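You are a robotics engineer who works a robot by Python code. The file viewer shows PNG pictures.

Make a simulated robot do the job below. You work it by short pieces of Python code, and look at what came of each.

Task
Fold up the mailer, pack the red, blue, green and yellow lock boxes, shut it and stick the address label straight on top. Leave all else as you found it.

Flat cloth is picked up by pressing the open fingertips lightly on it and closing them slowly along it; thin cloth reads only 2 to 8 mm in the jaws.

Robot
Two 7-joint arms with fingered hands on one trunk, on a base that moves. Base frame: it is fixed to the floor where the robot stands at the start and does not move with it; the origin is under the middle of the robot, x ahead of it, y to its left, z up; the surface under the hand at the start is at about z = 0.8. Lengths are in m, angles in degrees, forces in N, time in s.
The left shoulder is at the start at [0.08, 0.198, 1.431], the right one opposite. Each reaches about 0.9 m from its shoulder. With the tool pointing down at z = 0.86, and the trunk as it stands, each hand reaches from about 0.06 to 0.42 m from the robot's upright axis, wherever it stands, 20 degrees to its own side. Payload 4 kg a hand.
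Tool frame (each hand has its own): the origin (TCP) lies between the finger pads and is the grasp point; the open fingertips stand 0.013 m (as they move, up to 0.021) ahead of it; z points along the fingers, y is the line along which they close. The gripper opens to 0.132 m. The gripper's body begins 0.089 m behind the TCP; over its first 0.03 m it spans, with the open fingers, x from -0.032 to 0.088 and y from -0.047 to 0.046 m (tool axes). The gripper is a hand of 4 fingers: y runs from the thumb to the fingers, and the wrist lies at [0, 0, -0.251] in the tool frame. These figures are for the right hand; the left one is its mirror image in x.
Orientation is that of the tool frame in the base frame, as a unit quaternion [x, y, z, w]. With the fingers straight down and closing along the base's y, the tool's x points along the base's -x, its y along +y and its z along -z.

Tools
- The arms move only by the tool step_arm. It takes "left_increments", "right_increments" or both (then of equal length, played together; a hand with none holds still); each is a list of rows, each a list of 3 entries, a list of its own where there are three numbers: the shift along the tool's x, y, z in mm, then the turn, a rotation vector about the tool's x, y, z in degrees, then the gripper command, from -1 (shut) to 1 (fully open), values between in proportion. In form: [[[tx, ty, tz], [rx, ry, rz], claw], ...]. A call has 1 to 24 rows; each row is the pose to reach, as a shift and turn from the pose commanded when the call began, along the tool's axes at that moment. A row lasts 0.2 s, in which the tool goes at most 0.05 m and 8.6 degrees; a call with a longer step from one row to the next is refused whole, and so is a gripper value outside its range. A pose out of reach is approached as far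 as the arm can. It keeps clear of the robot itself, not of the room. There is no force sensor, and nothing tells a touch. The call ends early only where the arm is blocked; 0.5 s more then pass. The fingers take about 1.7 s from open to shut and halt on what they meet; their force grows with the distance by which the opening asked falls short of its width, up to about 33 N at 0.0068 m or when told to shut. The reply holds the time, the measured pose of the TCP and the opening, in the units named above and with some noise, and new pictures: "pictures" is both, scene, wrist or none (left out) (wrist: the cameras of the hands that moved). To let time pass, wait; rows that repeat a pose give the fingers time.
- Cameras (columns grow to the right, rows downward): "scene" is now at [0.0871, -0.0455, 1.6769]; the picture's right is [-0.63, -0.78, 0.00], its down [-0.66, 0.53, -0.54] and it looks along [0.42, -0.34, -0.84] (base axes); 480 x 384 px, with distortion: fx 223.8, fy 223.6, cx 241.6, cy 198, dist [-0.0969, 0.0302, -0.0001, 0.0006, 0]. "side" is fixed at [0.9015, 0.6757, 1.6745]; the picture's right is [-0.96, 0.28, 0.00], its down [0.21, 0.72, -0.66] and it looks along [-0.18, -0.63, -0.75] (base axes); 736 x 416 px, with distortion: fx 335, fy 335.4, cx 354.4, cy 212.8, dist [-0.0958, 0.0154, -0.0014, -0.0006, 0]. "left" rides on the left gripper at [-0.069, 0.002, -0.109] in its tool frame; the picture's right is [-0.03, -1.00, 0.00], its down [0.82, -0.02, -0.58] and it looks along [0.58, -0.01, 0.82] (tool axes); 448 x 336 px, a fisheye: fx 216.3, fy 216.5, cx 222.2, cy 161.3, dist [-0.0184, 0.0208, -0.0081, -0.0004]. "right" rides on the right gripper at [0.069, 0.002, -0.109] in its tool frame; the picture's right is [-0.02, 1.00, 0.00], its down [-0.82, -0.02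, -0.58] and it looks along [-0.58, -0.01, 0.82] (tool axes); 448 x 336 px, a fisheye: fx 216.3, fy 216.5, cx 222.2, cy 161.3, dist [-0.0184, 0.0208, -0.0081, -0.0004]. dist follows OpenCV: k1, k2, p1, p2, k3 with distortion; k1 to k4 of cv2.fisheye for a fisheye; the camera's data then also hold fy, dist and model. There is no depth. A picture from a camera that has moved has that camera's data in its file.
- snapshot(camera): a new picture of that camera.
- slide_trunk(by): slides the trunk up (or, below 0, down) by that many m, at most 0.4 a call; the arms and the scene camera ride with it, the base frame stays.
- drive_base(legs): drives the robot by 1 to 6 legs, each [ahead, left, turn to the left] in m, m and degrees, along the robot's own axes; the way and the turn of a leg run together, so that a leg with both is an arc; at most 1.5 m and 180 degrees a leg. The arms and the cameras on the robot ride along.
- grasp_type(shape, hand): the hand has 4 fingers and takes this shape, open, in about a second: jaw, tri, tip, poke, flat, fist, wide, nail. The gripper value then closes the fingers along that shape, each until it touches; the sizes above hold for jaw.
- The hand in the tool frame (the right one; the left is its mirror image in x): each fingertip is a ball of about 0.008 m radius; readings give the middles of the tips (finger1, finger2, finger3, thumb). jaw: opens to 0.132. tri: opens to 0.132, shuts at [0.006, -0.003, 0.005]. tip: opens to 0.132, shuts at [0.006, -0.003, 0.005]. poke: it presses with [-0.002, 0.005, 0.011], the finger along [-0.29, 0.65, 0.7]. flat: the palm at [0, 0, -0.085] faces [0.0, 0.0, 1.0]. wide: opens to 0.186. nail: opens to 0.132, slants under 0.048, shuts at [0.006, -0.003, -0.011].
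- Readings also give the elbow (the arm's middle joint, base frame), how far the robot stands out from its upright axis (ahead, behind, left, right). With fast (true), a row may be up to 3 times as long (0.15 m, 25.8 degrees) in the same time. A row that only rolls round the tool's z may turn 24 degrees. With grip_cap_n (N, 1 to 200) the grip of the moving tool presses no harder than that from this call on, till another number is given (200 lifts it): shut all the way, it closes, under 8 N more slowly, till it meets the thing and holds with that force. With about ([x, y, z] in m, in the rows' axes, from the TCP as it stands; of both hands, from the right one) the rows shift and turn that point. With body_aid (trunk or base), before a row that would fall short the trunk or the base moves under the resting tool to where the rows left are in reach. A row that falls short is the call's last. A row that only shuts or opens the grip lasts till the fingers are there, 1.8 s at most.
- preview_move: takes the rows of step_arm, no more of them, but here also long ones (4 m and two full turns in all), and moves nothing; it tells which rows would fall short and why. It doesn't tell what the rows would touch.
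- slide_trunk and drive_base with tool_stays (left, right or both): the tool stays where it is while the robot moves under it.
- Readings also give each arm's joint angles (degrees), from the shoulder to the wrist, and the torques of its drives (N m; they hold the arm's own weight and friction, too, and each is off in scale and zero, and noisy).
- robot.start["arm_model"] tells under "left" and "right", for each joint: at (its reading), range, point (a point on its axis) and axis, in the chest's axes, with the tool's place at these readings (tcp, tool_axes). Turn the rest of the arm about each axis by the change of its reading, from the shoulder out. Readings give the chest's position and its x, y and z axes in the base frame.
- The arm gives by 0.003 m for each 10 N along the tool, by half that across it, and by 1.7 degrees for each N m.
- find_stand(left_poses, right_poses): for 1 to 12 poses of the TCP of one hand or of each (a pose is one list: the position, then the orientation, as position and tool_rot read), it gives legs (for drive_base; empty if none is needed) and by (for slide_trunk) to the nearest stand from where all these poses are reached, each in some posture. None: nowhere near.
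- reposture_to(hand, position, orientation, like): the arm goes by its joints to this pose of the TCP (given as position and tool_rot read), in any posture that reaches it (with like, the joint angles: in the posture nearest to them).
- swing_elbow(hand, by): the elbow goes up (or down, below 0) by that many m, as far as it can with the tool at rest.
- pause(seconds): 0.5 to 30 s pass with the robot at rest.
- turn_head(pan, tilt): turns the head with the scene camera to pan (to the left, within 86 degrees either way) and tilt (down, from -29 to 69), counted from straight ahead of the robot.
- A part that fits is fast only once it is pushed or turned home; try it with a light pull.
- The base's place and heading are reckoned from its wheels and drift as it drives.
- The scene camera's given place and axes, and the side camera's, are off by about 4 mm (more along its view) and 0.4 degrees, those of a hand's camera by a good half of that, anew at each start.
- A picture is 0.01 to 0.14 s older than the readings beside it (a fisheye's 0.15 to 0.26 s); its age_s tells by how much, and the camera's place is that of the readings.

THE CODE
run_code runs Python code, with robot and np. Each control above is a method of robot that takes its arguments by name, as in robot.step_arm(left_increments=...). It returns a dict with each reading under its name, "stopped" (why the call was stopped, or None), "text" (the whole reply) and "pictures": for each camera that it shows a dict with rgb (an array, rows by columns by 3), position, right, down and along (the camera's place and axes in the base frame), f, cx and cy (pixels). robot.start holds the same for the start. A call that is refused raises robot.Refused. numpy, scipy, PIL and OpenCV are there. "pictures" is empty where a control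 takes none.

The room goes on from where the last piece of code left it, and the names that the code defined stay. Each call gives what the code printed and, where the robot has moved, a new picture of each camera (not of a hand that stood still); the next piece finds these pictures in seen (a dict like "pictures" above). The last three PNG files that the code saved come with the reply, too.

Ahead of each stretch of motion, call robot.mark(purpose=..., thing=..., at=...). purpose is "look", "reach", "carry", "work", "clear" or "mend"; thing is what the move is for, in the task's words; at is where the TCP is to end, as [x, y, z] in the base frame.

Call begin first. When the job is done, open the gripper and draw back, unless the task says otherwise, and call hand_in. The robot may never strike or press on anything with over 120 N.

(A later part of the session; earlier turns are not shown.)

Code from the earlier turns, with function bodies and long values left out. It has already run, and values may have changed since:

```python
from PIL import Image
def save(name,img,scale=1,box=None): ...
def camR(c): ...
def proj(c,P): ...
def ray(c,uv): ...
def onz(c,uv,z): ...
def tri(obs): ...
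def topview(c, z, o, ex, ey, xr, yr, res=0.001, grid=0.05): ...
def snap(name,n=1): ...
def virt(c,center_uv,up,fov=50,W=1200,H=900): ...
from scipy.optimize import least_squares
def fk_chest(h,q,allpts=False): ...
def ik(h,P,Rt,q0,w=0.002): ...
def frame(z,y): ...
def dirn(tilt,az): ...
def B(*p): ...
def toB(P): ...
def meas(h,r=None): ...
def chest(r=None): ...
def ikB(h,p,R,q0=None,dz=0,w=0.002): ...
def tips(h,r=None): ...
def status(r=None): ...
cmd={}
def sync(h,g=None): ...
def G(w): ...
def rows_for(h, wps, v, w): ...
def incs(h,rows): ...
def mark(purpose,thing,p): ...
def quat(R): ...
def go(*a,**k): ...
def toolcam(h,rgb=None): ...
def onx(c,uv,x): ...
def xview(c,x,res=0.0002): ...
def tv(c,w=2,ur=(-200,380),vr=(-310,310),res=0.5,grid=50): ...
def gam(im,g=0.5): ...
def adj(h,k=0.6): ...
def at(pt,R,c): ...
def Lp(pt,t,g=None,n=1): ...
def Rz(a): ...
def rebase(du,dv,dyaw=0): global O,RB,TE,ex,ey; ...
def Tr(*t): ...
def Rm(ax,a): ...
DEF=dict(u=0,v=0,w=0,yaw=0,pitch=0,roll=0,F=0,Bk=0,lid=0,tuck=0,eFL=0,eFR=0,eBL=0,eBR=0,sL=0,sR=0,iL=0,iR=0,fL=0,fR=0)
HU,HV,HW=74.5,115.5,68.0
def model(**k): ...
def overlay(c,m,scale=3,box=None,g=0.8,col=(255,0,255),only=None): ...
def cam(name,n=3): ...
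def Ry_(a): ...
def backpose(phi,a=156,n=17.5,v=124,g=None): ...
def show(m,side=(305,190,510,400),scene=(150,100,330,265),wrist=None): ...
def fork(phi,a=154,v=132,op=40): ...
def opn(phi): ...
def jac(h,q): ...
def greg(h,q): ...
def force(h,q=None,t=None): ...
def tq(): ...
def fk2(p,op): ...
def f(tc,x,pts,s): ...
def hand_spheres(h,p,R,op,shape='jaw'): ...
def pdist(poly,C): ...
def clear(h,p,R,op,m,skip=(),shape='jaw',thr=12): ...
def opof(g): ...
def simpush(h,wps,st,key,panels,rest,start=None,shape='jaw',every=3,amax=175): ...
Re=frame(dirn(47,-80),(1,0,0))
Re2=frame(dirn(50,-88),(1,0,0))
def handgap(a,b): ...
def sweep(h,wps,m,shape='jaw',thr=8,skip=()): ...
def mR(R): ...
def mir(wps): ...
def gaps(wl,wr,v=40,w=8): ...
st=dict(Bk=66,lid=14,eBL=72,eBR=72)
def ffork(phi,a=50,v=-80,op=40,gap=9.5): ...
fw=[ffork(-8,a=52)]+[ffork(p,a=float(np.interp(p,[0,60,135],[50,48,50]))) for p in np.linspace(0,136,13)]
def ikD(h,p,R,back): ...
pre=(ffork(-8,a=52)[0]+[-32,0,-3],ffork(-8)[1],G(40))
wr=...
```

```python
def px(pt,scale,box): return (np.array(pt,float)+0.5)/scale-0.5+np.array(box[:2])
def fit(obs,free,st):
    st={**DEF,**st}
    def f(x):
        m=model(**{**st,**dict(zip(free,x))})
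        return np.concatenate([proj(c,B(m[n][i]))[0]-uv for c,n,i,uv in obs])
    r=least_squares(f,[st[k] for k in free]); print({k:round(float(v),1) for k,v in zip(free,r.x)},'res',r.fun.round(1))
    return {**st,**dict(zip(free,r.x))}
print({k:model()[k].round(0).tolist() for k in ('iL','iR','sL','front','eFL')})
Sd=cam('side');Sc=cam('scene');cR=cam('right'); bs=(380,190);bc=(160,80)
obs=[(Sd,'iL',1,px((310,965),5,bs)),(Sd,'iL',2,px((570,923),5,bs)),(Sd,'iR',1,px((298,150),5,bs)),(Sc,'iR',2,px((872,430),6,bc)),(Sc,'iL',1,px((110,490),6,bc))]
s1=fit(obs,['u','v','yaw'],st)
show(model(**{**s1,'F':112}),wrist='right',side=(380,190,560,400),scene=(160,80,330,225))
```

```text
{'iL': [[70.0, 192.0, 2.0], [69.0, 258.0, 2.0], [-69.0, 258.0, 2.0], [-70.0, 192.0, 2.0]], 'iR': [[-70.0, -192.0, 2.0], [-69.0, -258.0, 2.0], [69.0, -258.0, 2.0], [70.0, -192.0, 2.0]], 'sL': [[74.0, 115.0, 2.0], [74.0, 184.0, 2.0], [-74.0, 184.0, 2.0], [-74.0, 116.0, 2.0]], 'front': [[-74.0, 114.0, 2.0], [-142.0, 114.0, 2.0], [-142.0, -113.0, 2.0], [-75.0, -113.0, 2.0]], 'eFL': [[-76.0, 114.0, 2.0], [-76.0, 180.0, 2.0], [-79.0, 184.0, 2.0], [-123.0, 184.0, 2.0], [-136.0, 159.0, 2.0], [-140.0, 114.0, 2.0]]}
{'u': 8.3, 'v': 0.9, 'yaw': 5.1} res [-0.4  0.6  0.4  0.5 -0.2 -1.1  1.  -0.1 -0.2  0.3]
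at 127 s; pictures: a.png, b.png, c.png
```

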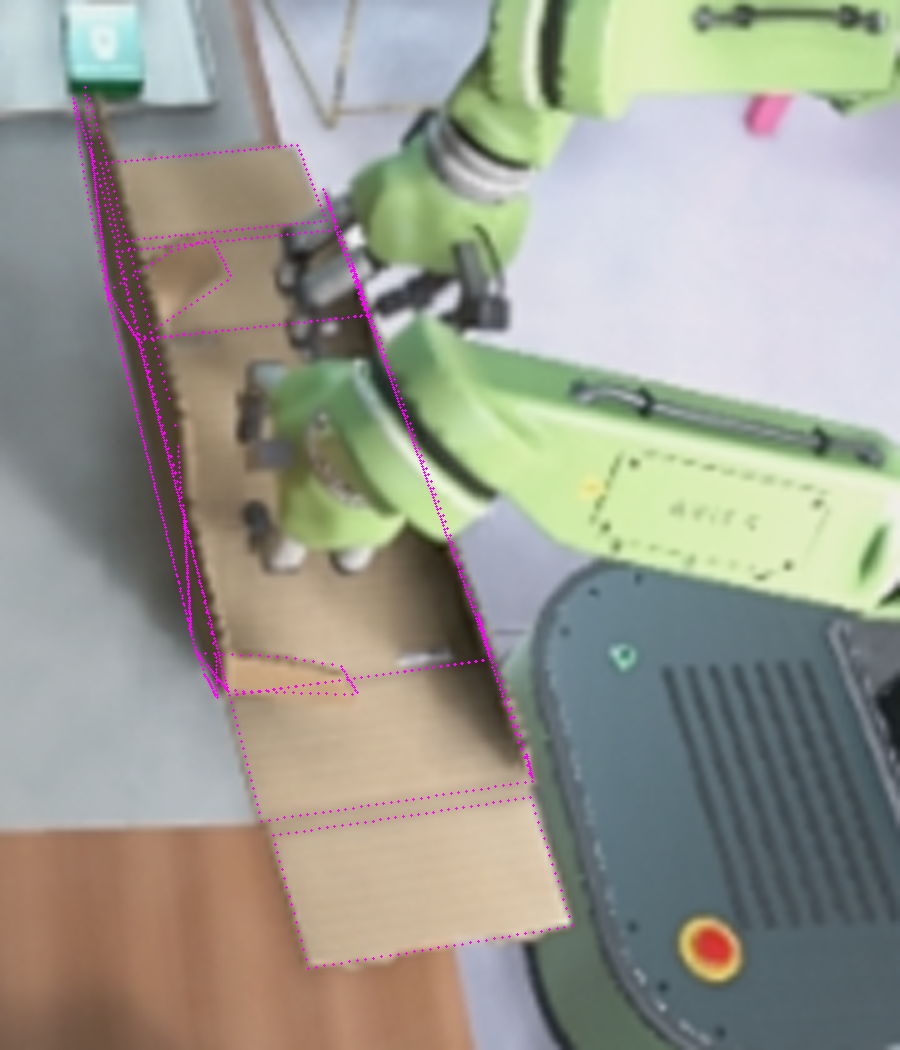

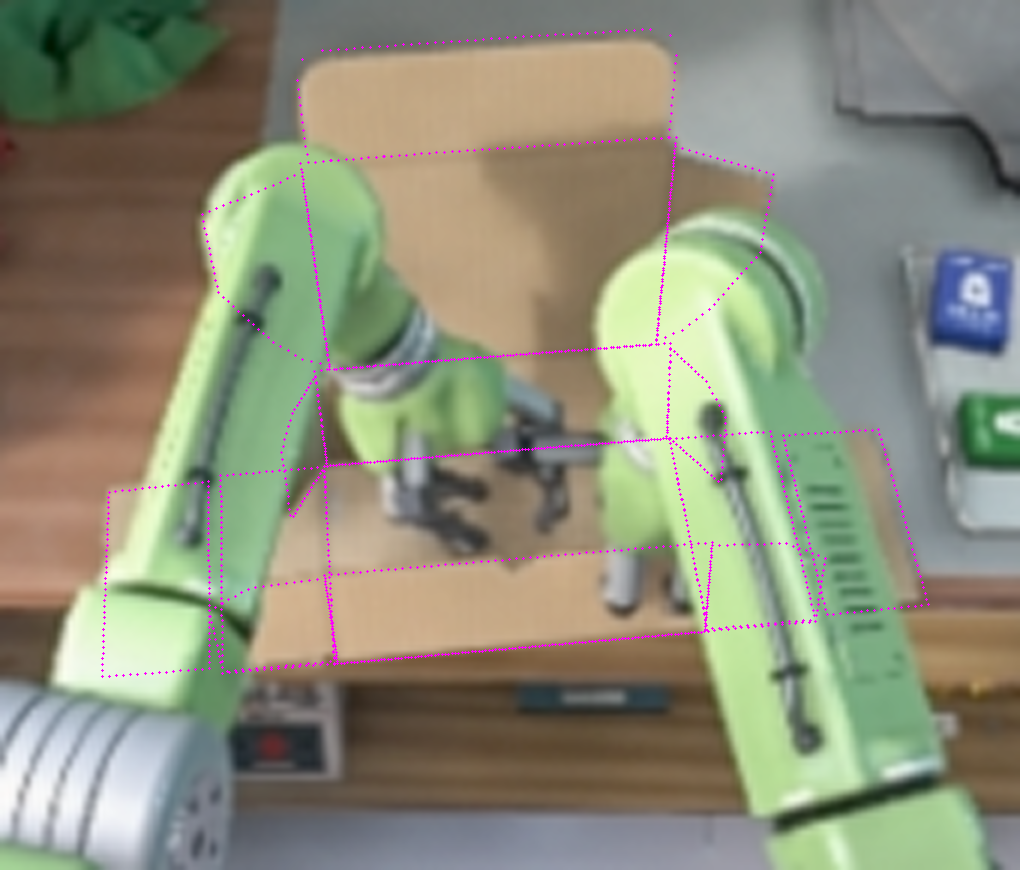

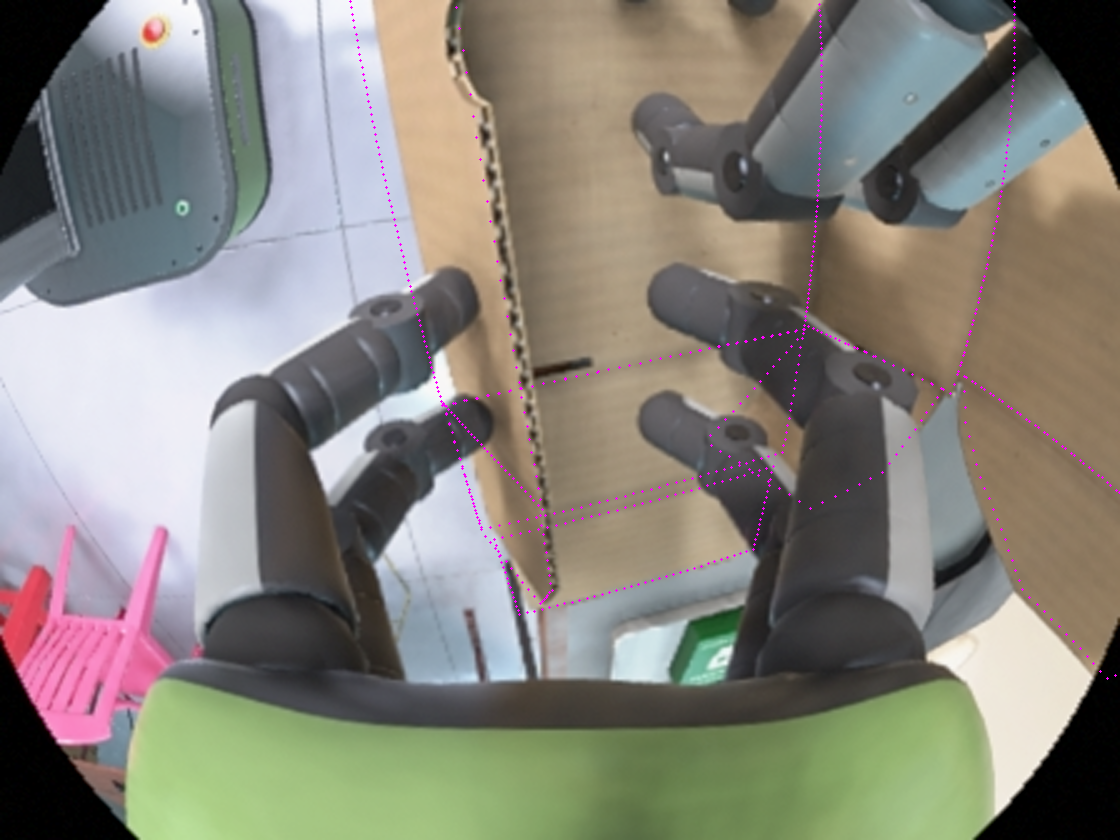

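```python
rebase(8.3,0.9,5.1); TE=-29
print(cmd['right'][0],cmd['left'][0],tips('right'))
def ffork2(phi,a=49,v=-78,op=40,gap=9.5,t=12):
    R=frame(dirn(t,-2),Rz(-2)@np.array([1.,0,0]))
    f_=np.radians(phi); d=np.array([-np.cos(f_),0,np.sin(f_)]); n=np.array([np.sin(f_),0,np.cos(f_)])
    return (at(np.array([-HU,v,1.5])+a*d-gap*n,R,(0,-(op/2+8),5)),R,G(op))
print(ffork2(112)[0],ffork2(124)[0],ffork2(132)[0])
go(left=[(cmd['left'][0]+[0,0,-5],None,None,3)]);tq()
go(right=[ffork2(116),ffork2(120),ffork2(124)]);tq()
Image.fromarray(overlay(cam('right'),model(F=124,**st),2.5)).save('a.png')
```

```text
[-39.4567 -77.7001  55.9365] [14.1017 -2.0988 19.3   ] [[ -8.2899 -62.0462  57.5745]
 [-11.5775 -97.2935  57.1798]
 [-64.9853 -93.051   45.1785]
 [-60.2862 -55.9179  45.0238]]
[-38.62   -78.9196  61.203 ] [-28.6429 -78.9196  58.1474] [-22.44   -78.9196  54.9831]
left cmd [14.1 -2.1 14.3] err [3.  2.1 9.4] [-0.   0.1 -0.2] w 0.0306 q [-11.4, 18.2, 33.3, 45.7, 60.2, -111.4, -40.0]
F left [-0.4  4.2 17.3] [ 0.13 -0.04 -0.01]  F right [-3.7 -0.3  3.1] [ 0.04 -0.09  0.03]
right cmd [-28.6 -78.9  58.1] err [-0.6  0.4 -0.2] [0.1 0.3 0. ] w 0.0427 q [-14.0, -11.3, 65.8, 51.8, 37.0, -116.4, 48.8]
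F left [ 0.4  3.4 18.2] [ 0.21 -0.07  0.03]  F right [-5.   0.1  0.4] [0.02 0.15 0.02]
at 129 s; pictures: scene, right, side, a.png
```

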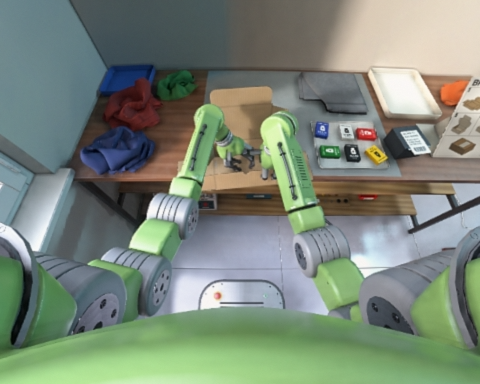

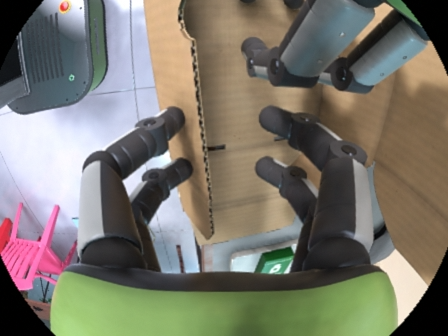

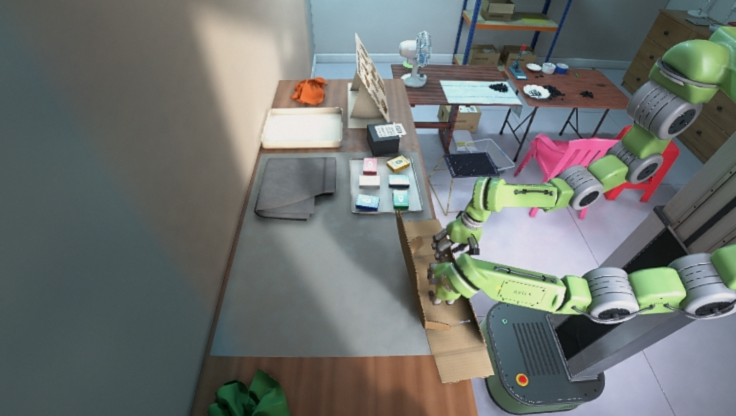

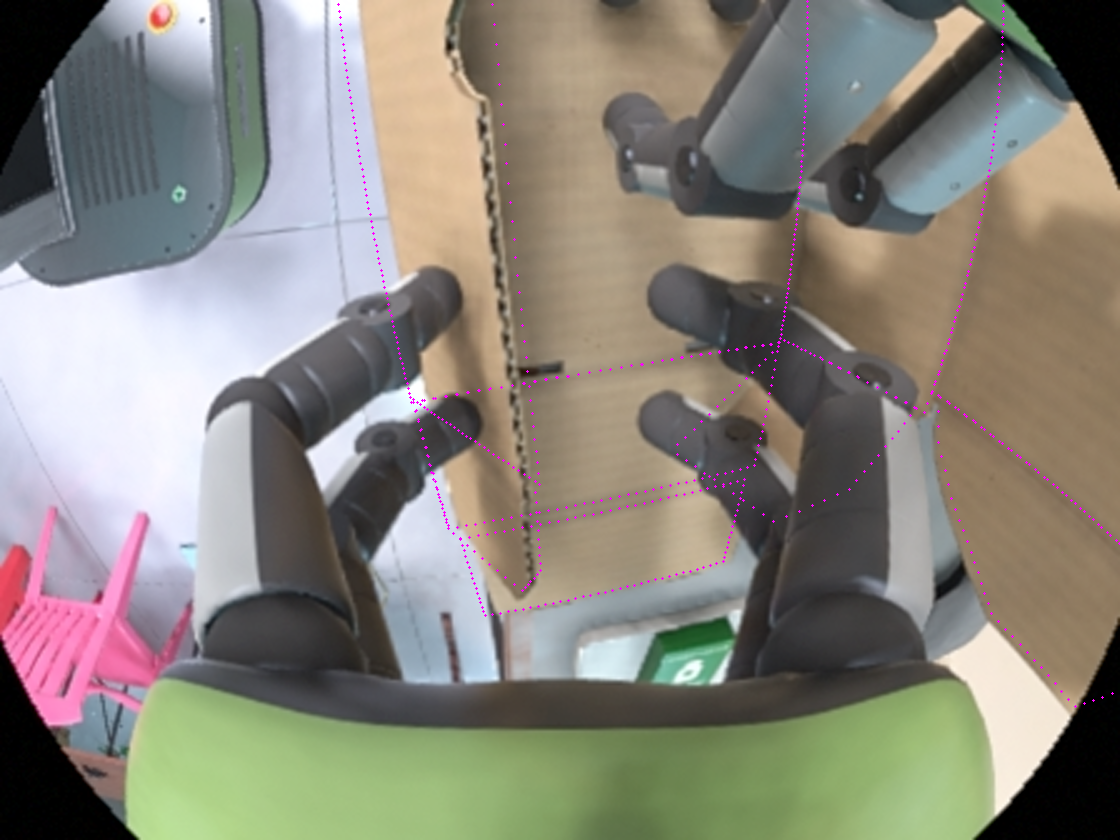

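```python
go(right=[ffork2(129,a=48),ffork2(134,a=47),ffork2(139,a=46)]);tq()
print(handgap((toB(meas('left')[0]),cmd['left'][1],30),(cmd['right'][0],cmd['right'][1],40)))
Image.fromarray(overlay(cam('right'),model(F=134,**st),2.5)).save('c.png')
show(model(F=134,**st),side=(380,190,560,400),scene=(160,80,330,225))
```

```text
right cmd [-19.7 -78.9  49.6] err [ 0.9 -0.1  2.6] [ 0.1  0.3 -0.1] w 0.0287 q [-13.7, -8.6, 63.5, 50.0, 35.9, -114.5, 47.6]
F left [ 0.1  2.9 19. ] [ 0.24 -0.13  0.09]  F right [-5.6  0.1  4.3] [ 0.   -0.01 -0.04]
(17, 'f+1+1_1', 'f+1+1_1')
at 130 s; pictures: scene, right, side, c.png, a.png, b.png
```

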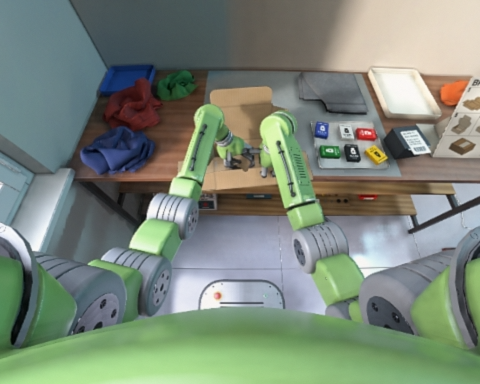

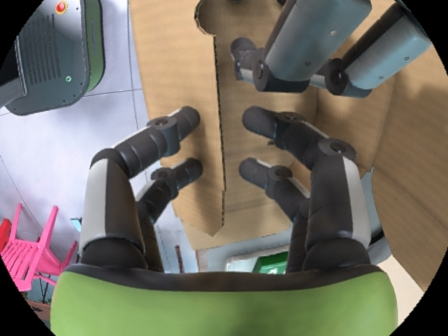

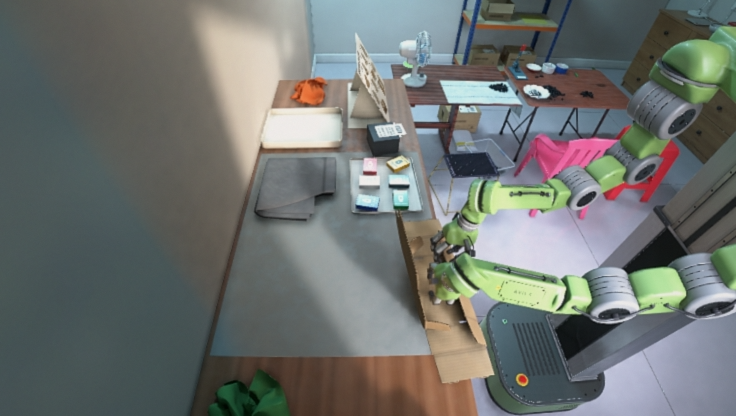

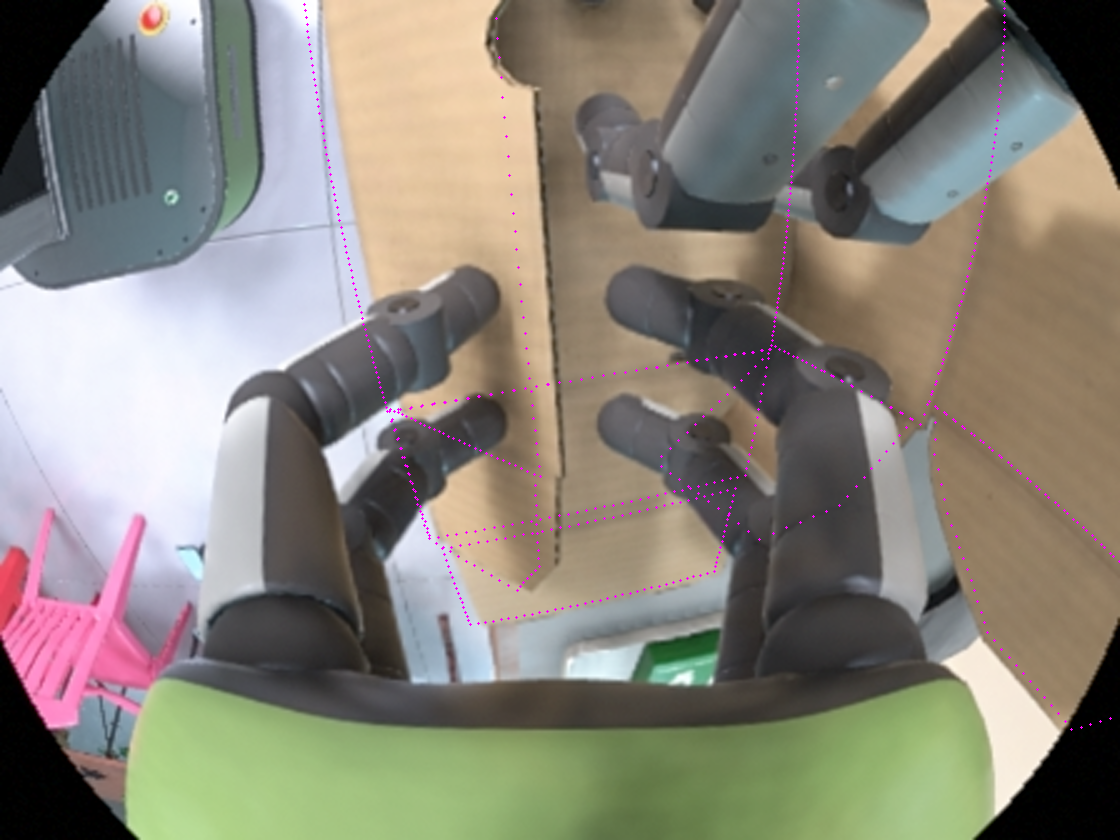

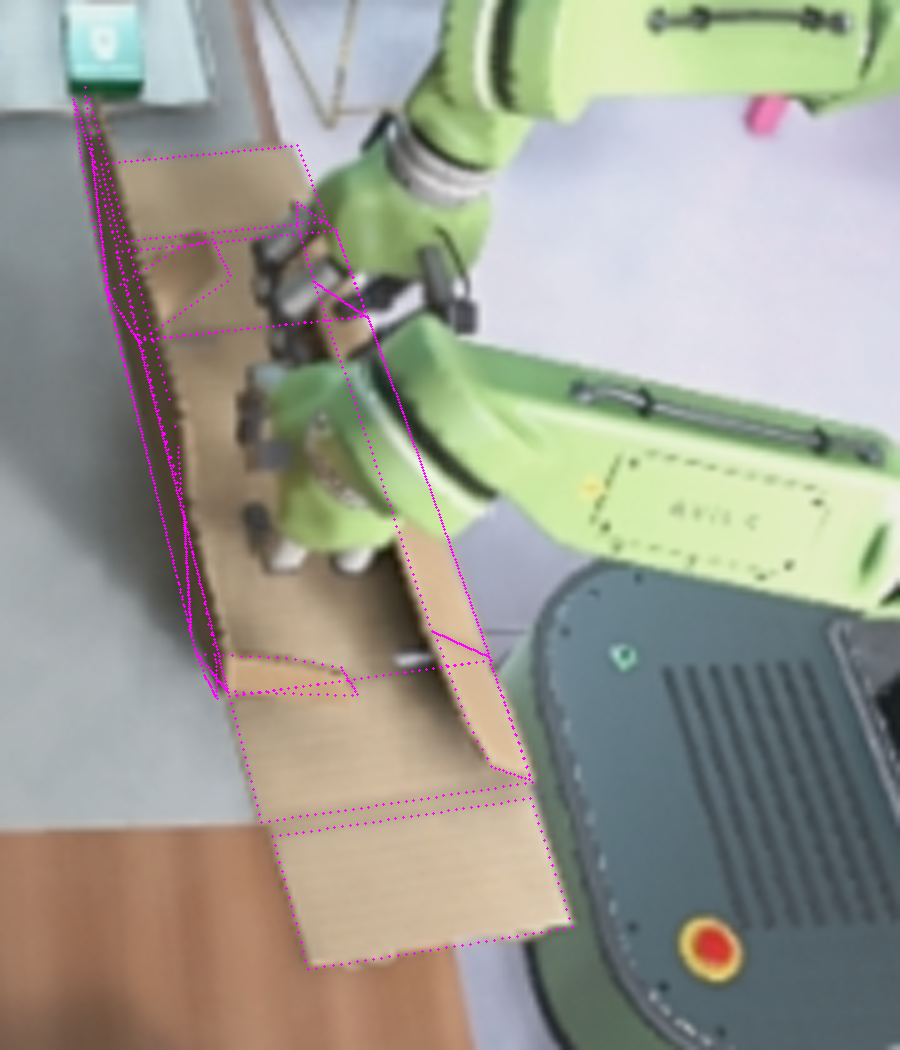

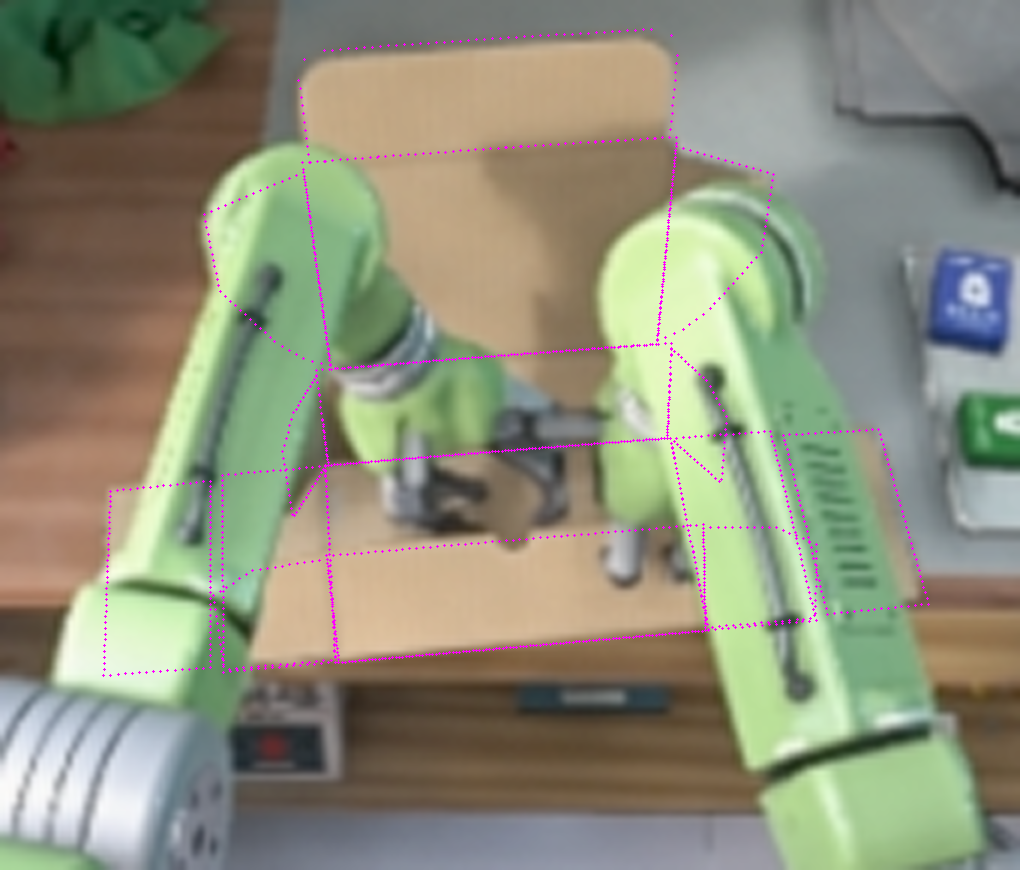

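```python
MU=np.diag([-1.,1,1])
def uR(R): return None if R is None else MU@R@np.diag([1.,-1,1])
def umir(wps): return [((None if w_[0] is None else MU@np.array(w_[0],float)),uR(w_[1]))+tuple(w_[2:]) for w_ in wps]
ReF=mR(uR(Re)); print(ReF.round(2),np.linalg.det(ReF))
st=dict(Bk=66,lid=14,eBL=72,eBR=72,F=70)
wr=[ffork2(128,op=44),ffork2(112,op=46),ffork2(95,op=46),ffork2(78,op=46,a=52),ffork2(66,op=46,a=62),((-95,-85,100),None,G(40),2),((-130,-150,100),frame(dirn(32,70),(1,0,0)),-0.7,5),((-150,-195,65),ReF,-1,4),((-150,-176,36),ReF,-1,2)]
sweep('right',wr[4:],model(**st),thr=5); gaps(None,wr)
mark('reach','mailer front right ear',(-150,-176,36))
go(right=wr,v=30);tq();adj('right',0.5)
show(model(**st),wrist='right',side=(380,190,560,400),scene=(160,80,330,225))
```

```text
[[-0.    0.99 -0.13]
 [ 0.69  0.09  0.72]
 [ 0.73 -0.09 -0.68]] 1.0
right [-37. -79.  54.] {'front': (0, 'f-1-1_1')}
right [-45. -79.  56.] {'front': (-7, 'f-1-1_1')}
right [-54. -79.  59.] {'front': (-10, 'f-1-1_0')}
right [-62. -79.  61.] {'front': (-9, 'f+1-1_0')}
right [-71. -79.  63.] {'front': (-4, 'f+1-1_0')}
right [-79. -79.  66.] {'front': (4, 'f+1-1_0')}
right [-83. -81.  74.] {'front': (4, 'f+1-1_0')}
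hand gaps [16, 17, 18, 22, 30, 44, 59, 73, 89, 104, 120, 136, 147, 158, 170, 182, 174, 165]
right cmd [-150. -176.   36.] err [-0.7 -0.3 -0. ] [-0.2  0.2  0.1] w 0.0 q [23.6, -7.7, 71.1, 20.6, 98.5, -148.8, 34.3]
F left [-0.   3.2 19.1] [ 0.27 -0.07  0.05]  F right [-1.6  1.2 -1.7] [ 0.21  0.04 -0.06]
at 134 s; pictures: scene, right, side, a.png, b.png, c.png
```

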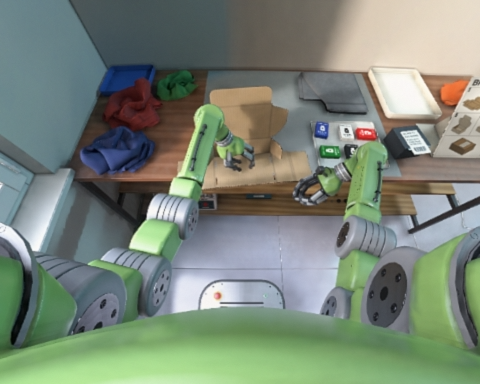

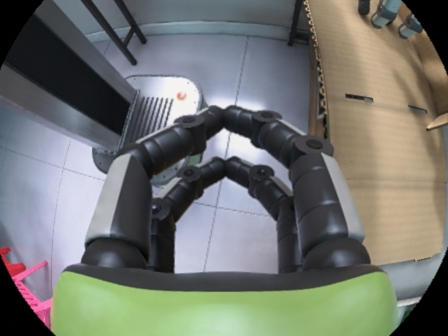

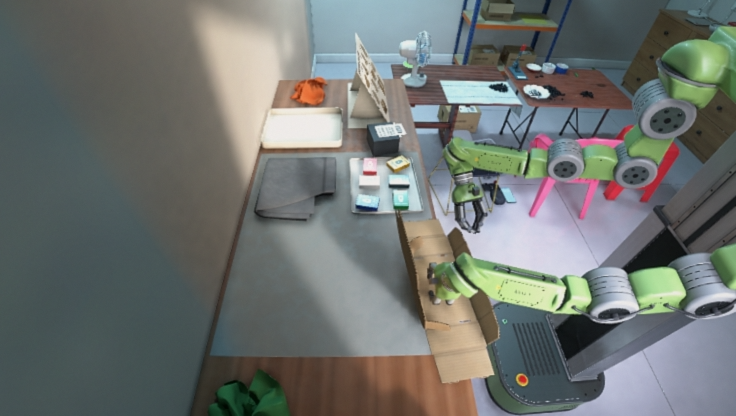

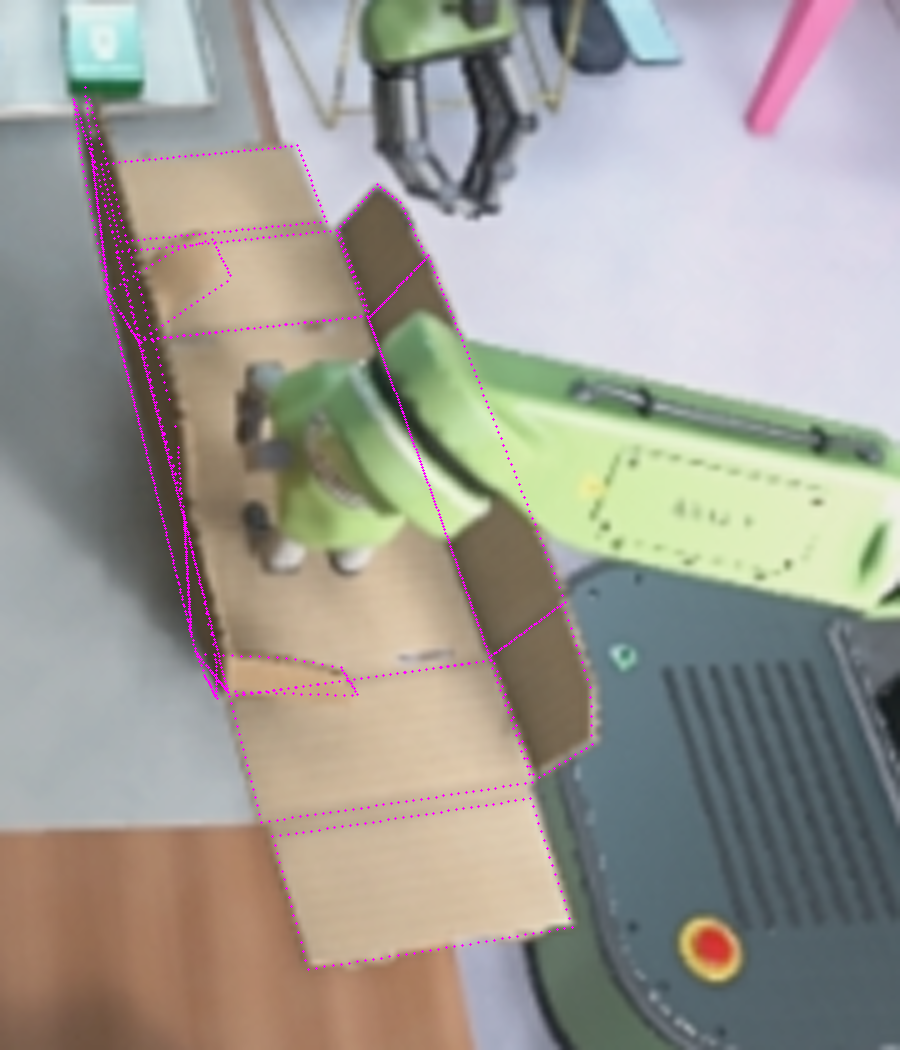

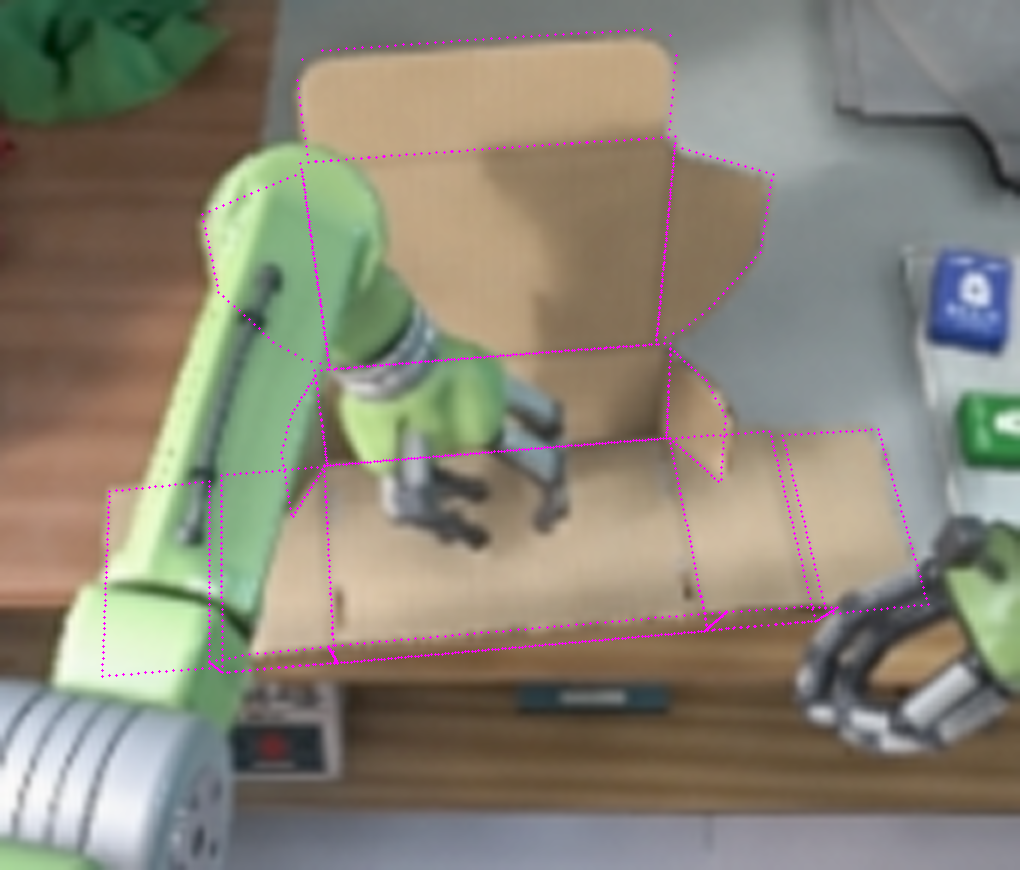

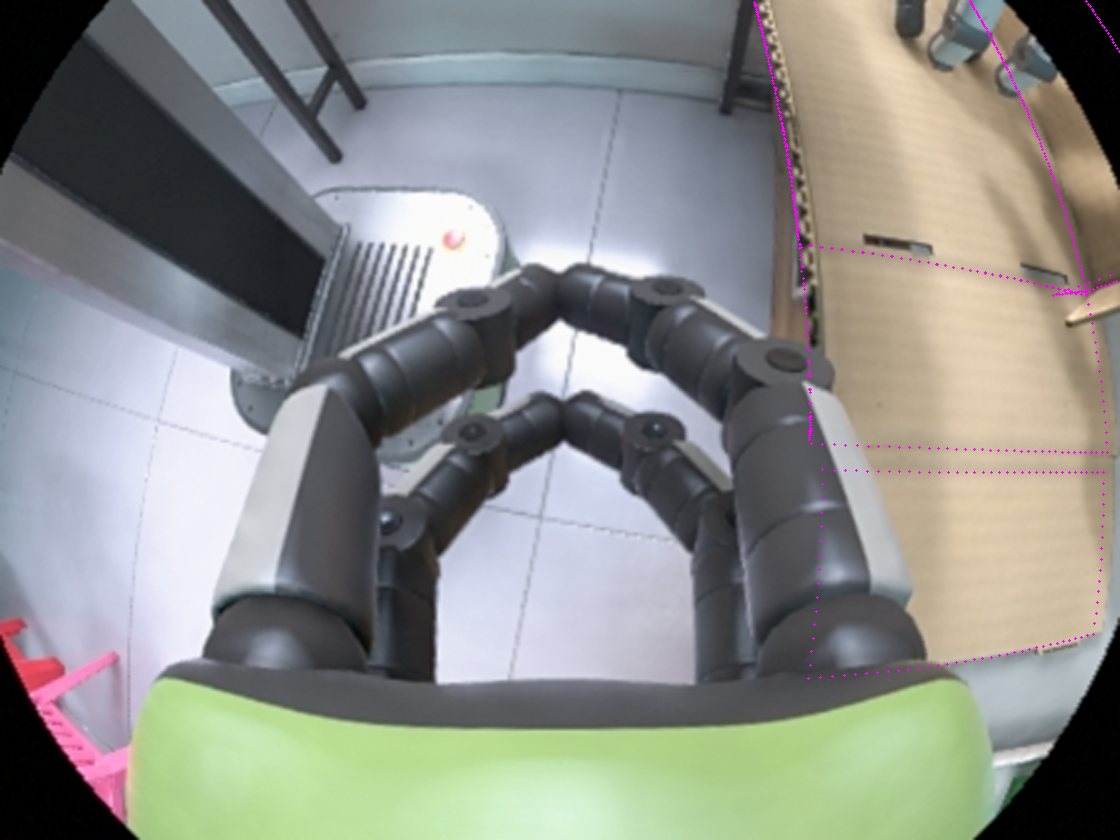

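```python
st=dict(Bk=67,lid=14,eBL=72,eBR=66,F=71)
ReF2=mR(uR(Re2))
wr=[((-120,-166,34),ReF,-1),((-95,-160,34),None,None),((-70,-150,38),ReF2,None),((-49,-128,42),None,None),((-41,-103,45),None,None),((-41,-94,45),None,None,2)]
wr2=[((-30,-108,66),None,None),((-28,-135,95),None,None),((-35,-190,105),None,None)]
simpush('right',wr+wr2,st,'eFR',['eFR'],0,every=4)
gaps(None,wr+wr2,v=14)
```

```text
[-147. -175.   36.] eFR 0 - {}
[-133. -171.   35.] eFR 1 f+1+1_1 {}
[-120. -166.   34.] eFR 20 f+1+1_1 {}
[-106. -163.   34.] eFR 35 f+1+1_1 {}
[ -91. -159.   35.] eFR 47 f+1+1_1 {'sR': (10, 'f-1+1_0')}
[ -77. -153.   37.] eFR 60 f+1+1_1 {'sR': (9, 'f-1+1_0')}
[ -65. -144.   39.] eFR 80 f+1+1_0 {'sR': (11, 'f-1+1_0')}
[ -54. -134.   41.] eFR 100 f+1-1_0 {}
[ -47. -121.   43.] eFR 118 f+1-1_0 {}
[ -42. -107.   45.] eFR 131 f+1-1_0 {}
[-41. -94.  45.] eFR 142 f+1-1_1 {'front': (10, 'f-1-1_1')}
[ -35. -102.   57.] eFR 127 f+1-1_0 {}
[ -30. -111.   69.] eFR 111 f+1-1_0 {}
[ -29. -122.   80.] eFR 85 f-1+1_0 {}
[ -28. -132.   92.] eFR 73 f-1-1_0 {}
[ -29. -146.   97.] eFR 0 - {}
[ -31. -161.  100.] eFR 0 - {}
[ -33. -175.  102.] eFR 0 - {}
[ -35. -190.  105.] eFR 0 - {}
hand gaps [157, 148, 139, 130, 121, 112, 102, 92, 82, 73, 60, 47, 43, 39, 44, 50, 60, 70, 81, 92, 103, 115, 126, 137]
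at 134 s; pictures: none, as the robot has not moved
```

```python
mark('work','fold in the mailer front right ear',(-41,-94,45))
go(right=wr+wr2[:2],v=14);tq()
st['eFR']=72
show(model(**st),wrist='right',side=(380,190,560,400),scene=(160,80,330,225))
```

```text
right cmd [ -28. -135.   95.] err [ 1.1  0.  -0.5] [-0.   0.2 -0.1] w 0.0 q [15.5, 15.0, 56.7, 16.1, 97.1, -134.7, 34.4]
F left [-0.   4.1 19.4] [ 0.2  -0.01  0.01]  F right [ 0.3 -0.2 -1.9] [ 0.13 -0.05 -0.09]
at 139 s; pictures: scene, right, side, a.png, b.png, c.png
```

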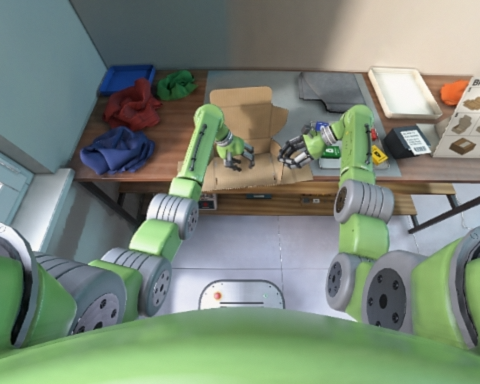

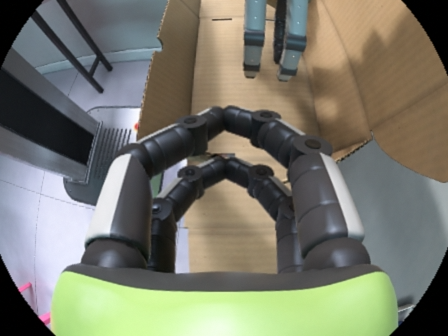

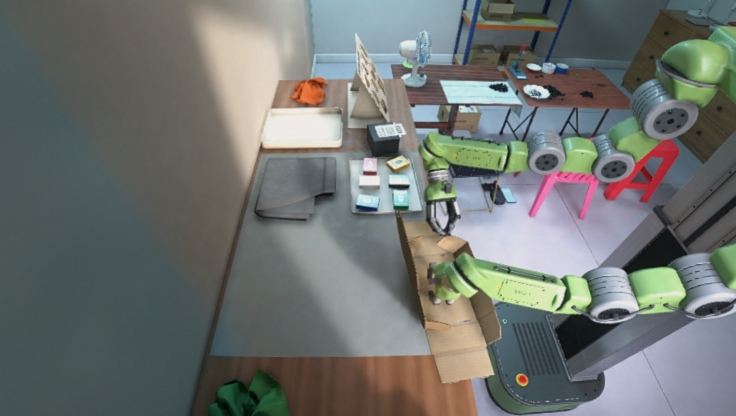

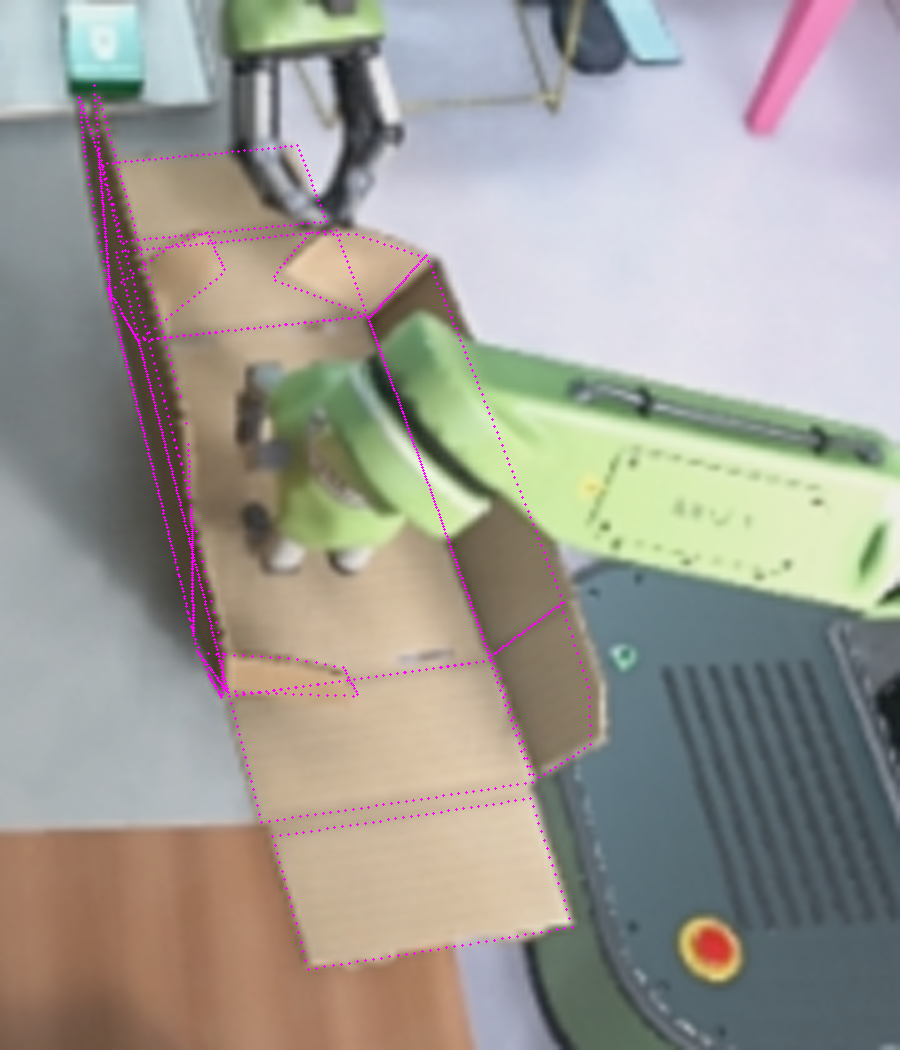

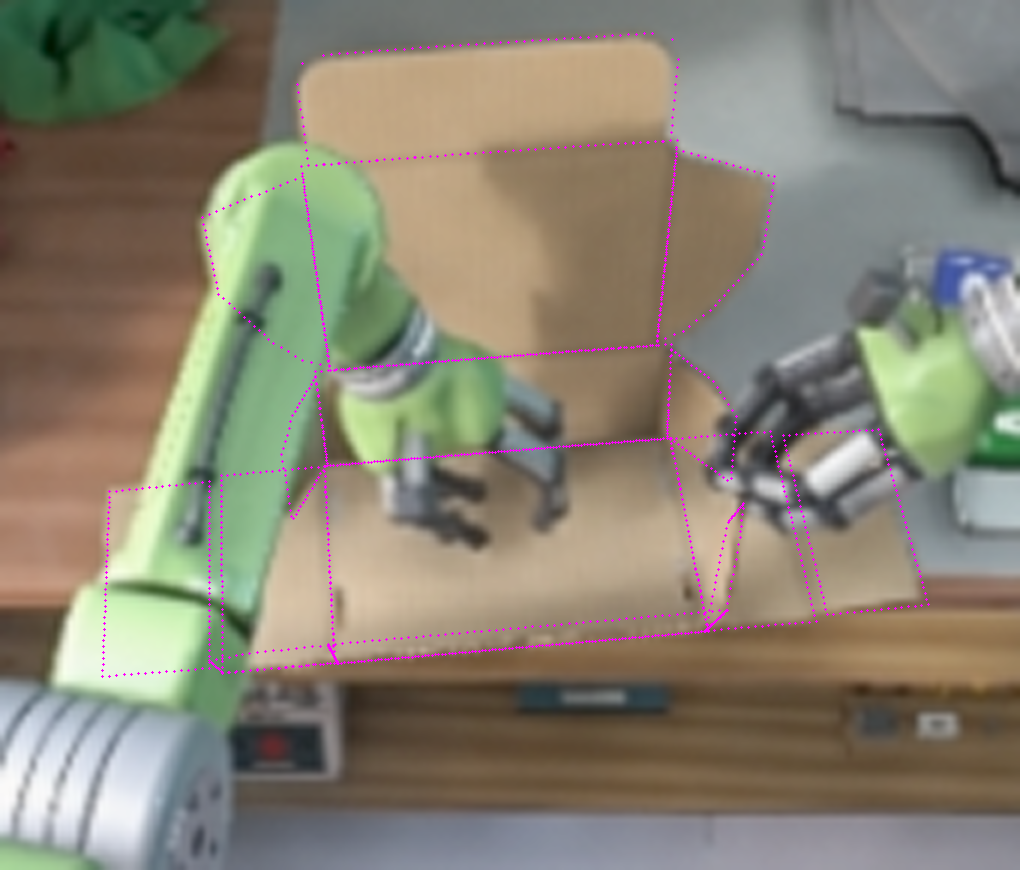

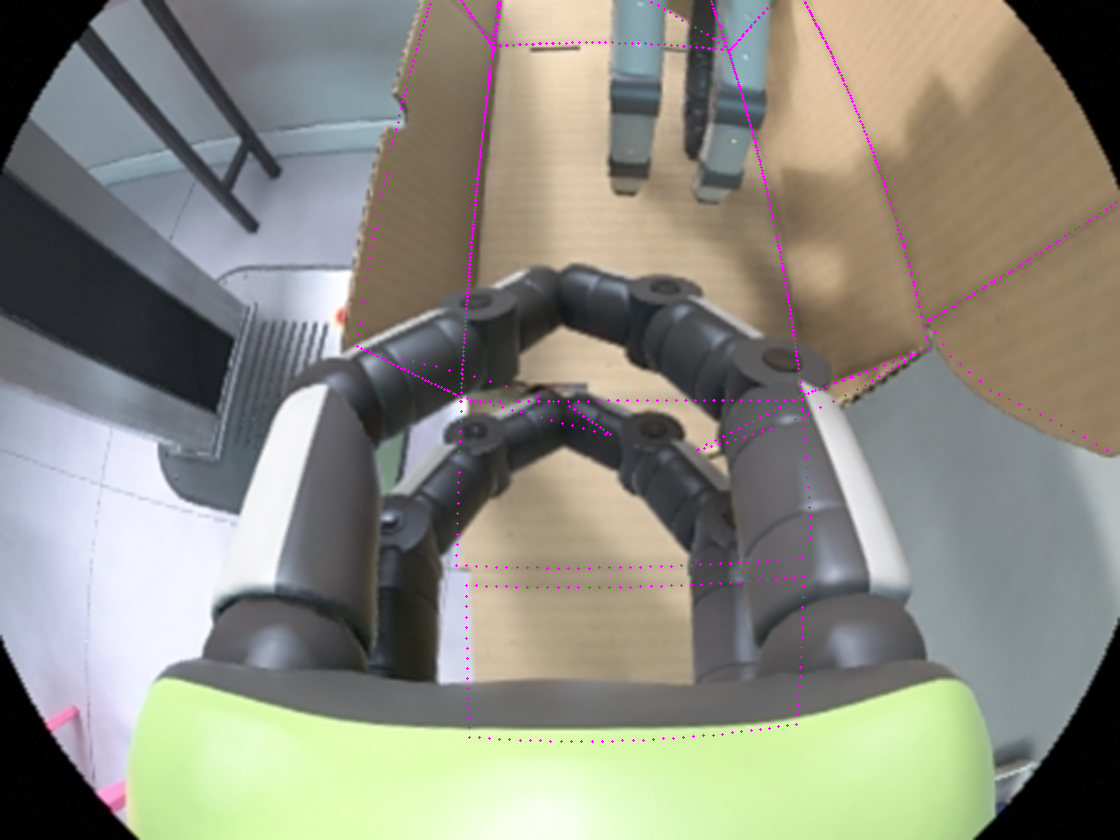

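```python
TS=np.tan(np.radians(5.8))
def clear(h,p,R,op,m,skip=(),shape='jaw',thr=12):
    C,r,nm=hand_spheres(h,p,R,op,shape); res={}
    for n,poly in m.items():
        if n in skip: continue
        d=pdist(poly,C)-r; i=d.argmin()
        if d[i]<thr: res[n]=(round(float(d[i])),nm[i])
    te=TE+TS*C[:,1]
    d=np.where(C[:,0]>te,C[:,2],np.hypot(np.maximum(C[:,2],0),te-C[:,0]))-r; i=d.argmin()
    if d[i]<thr: res['table']=(round(float(d[i])),nm[i])
    return res
st=dict(Bk=67,lid=14,eBL=72,eBR=66,F=69,eFR=72)
def Rfk(t,az):
    a=np.radians(az); return frame(dirn(t,az),np.array([np.cos(a),np.sin(a),0])*np.cos(np.radians(t))+[0,0,np.sin(np.radians(t))])
def hook(pt,t,az,op=40,x=-18): 
    R=Rfk(t,az); return (at(pt,R,(x,-(op/2+8),5)),R,G(op))
preh=hook((-88,-238,-15),45,45)
wr=[((-45,-185,105),None,None,2),((-80,-225,60),Rfk(45,60),G(36),4),(preh[0]+[0,0,15],preh[1],preh[2],2),preh+(2,)]
sweep('right',wr,model(**st),thr=6)
print(ikB('right',*preh[:2]))
mark('reach','mailer right side flap',preh[0])
go(right=wr);tq();adj('right',0.5);print(tips('right'))
cR=cam('right')
Image.fromarray(overlay(cR,model(**st),2.5)).save('a.png')
save('b.png',tv(cR,0,(-120,40),(-320,-100),0.25,20))
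```

```text
(array([  29.0398,  -20.9086,   47.1387,   68.7811,   77.0615, -104.4642,  -46.3227]), np.float64(8.345223955395718e-05), np.float64(6.543562676417943e-05))
right cmd [ -89.2 -213.8    8.3] err [ 0.9 -0.3 -0.6] [-0.   0.1  0.1] w 0.0405 q [29.0, -22.6, 50.7, 66.3, 76.7, -103.8, -47.1]
F left [-1.5  4.1 20. ] [ 0.23 -0.09  0.15]  F right [-1.5  0.1  0.3] [ 0.   -0.03 -0.05]
[[ -84.6663 -185.1445   24.6569]
 [ -59.1339 -209.8127   23.3269]
 [ -86.8738 -238.6722  -15.846 ]
 [-112.9646 -212.1529  -16.1413]]
at 142 s; pictures: scene, right, side, a.png, b.png
```

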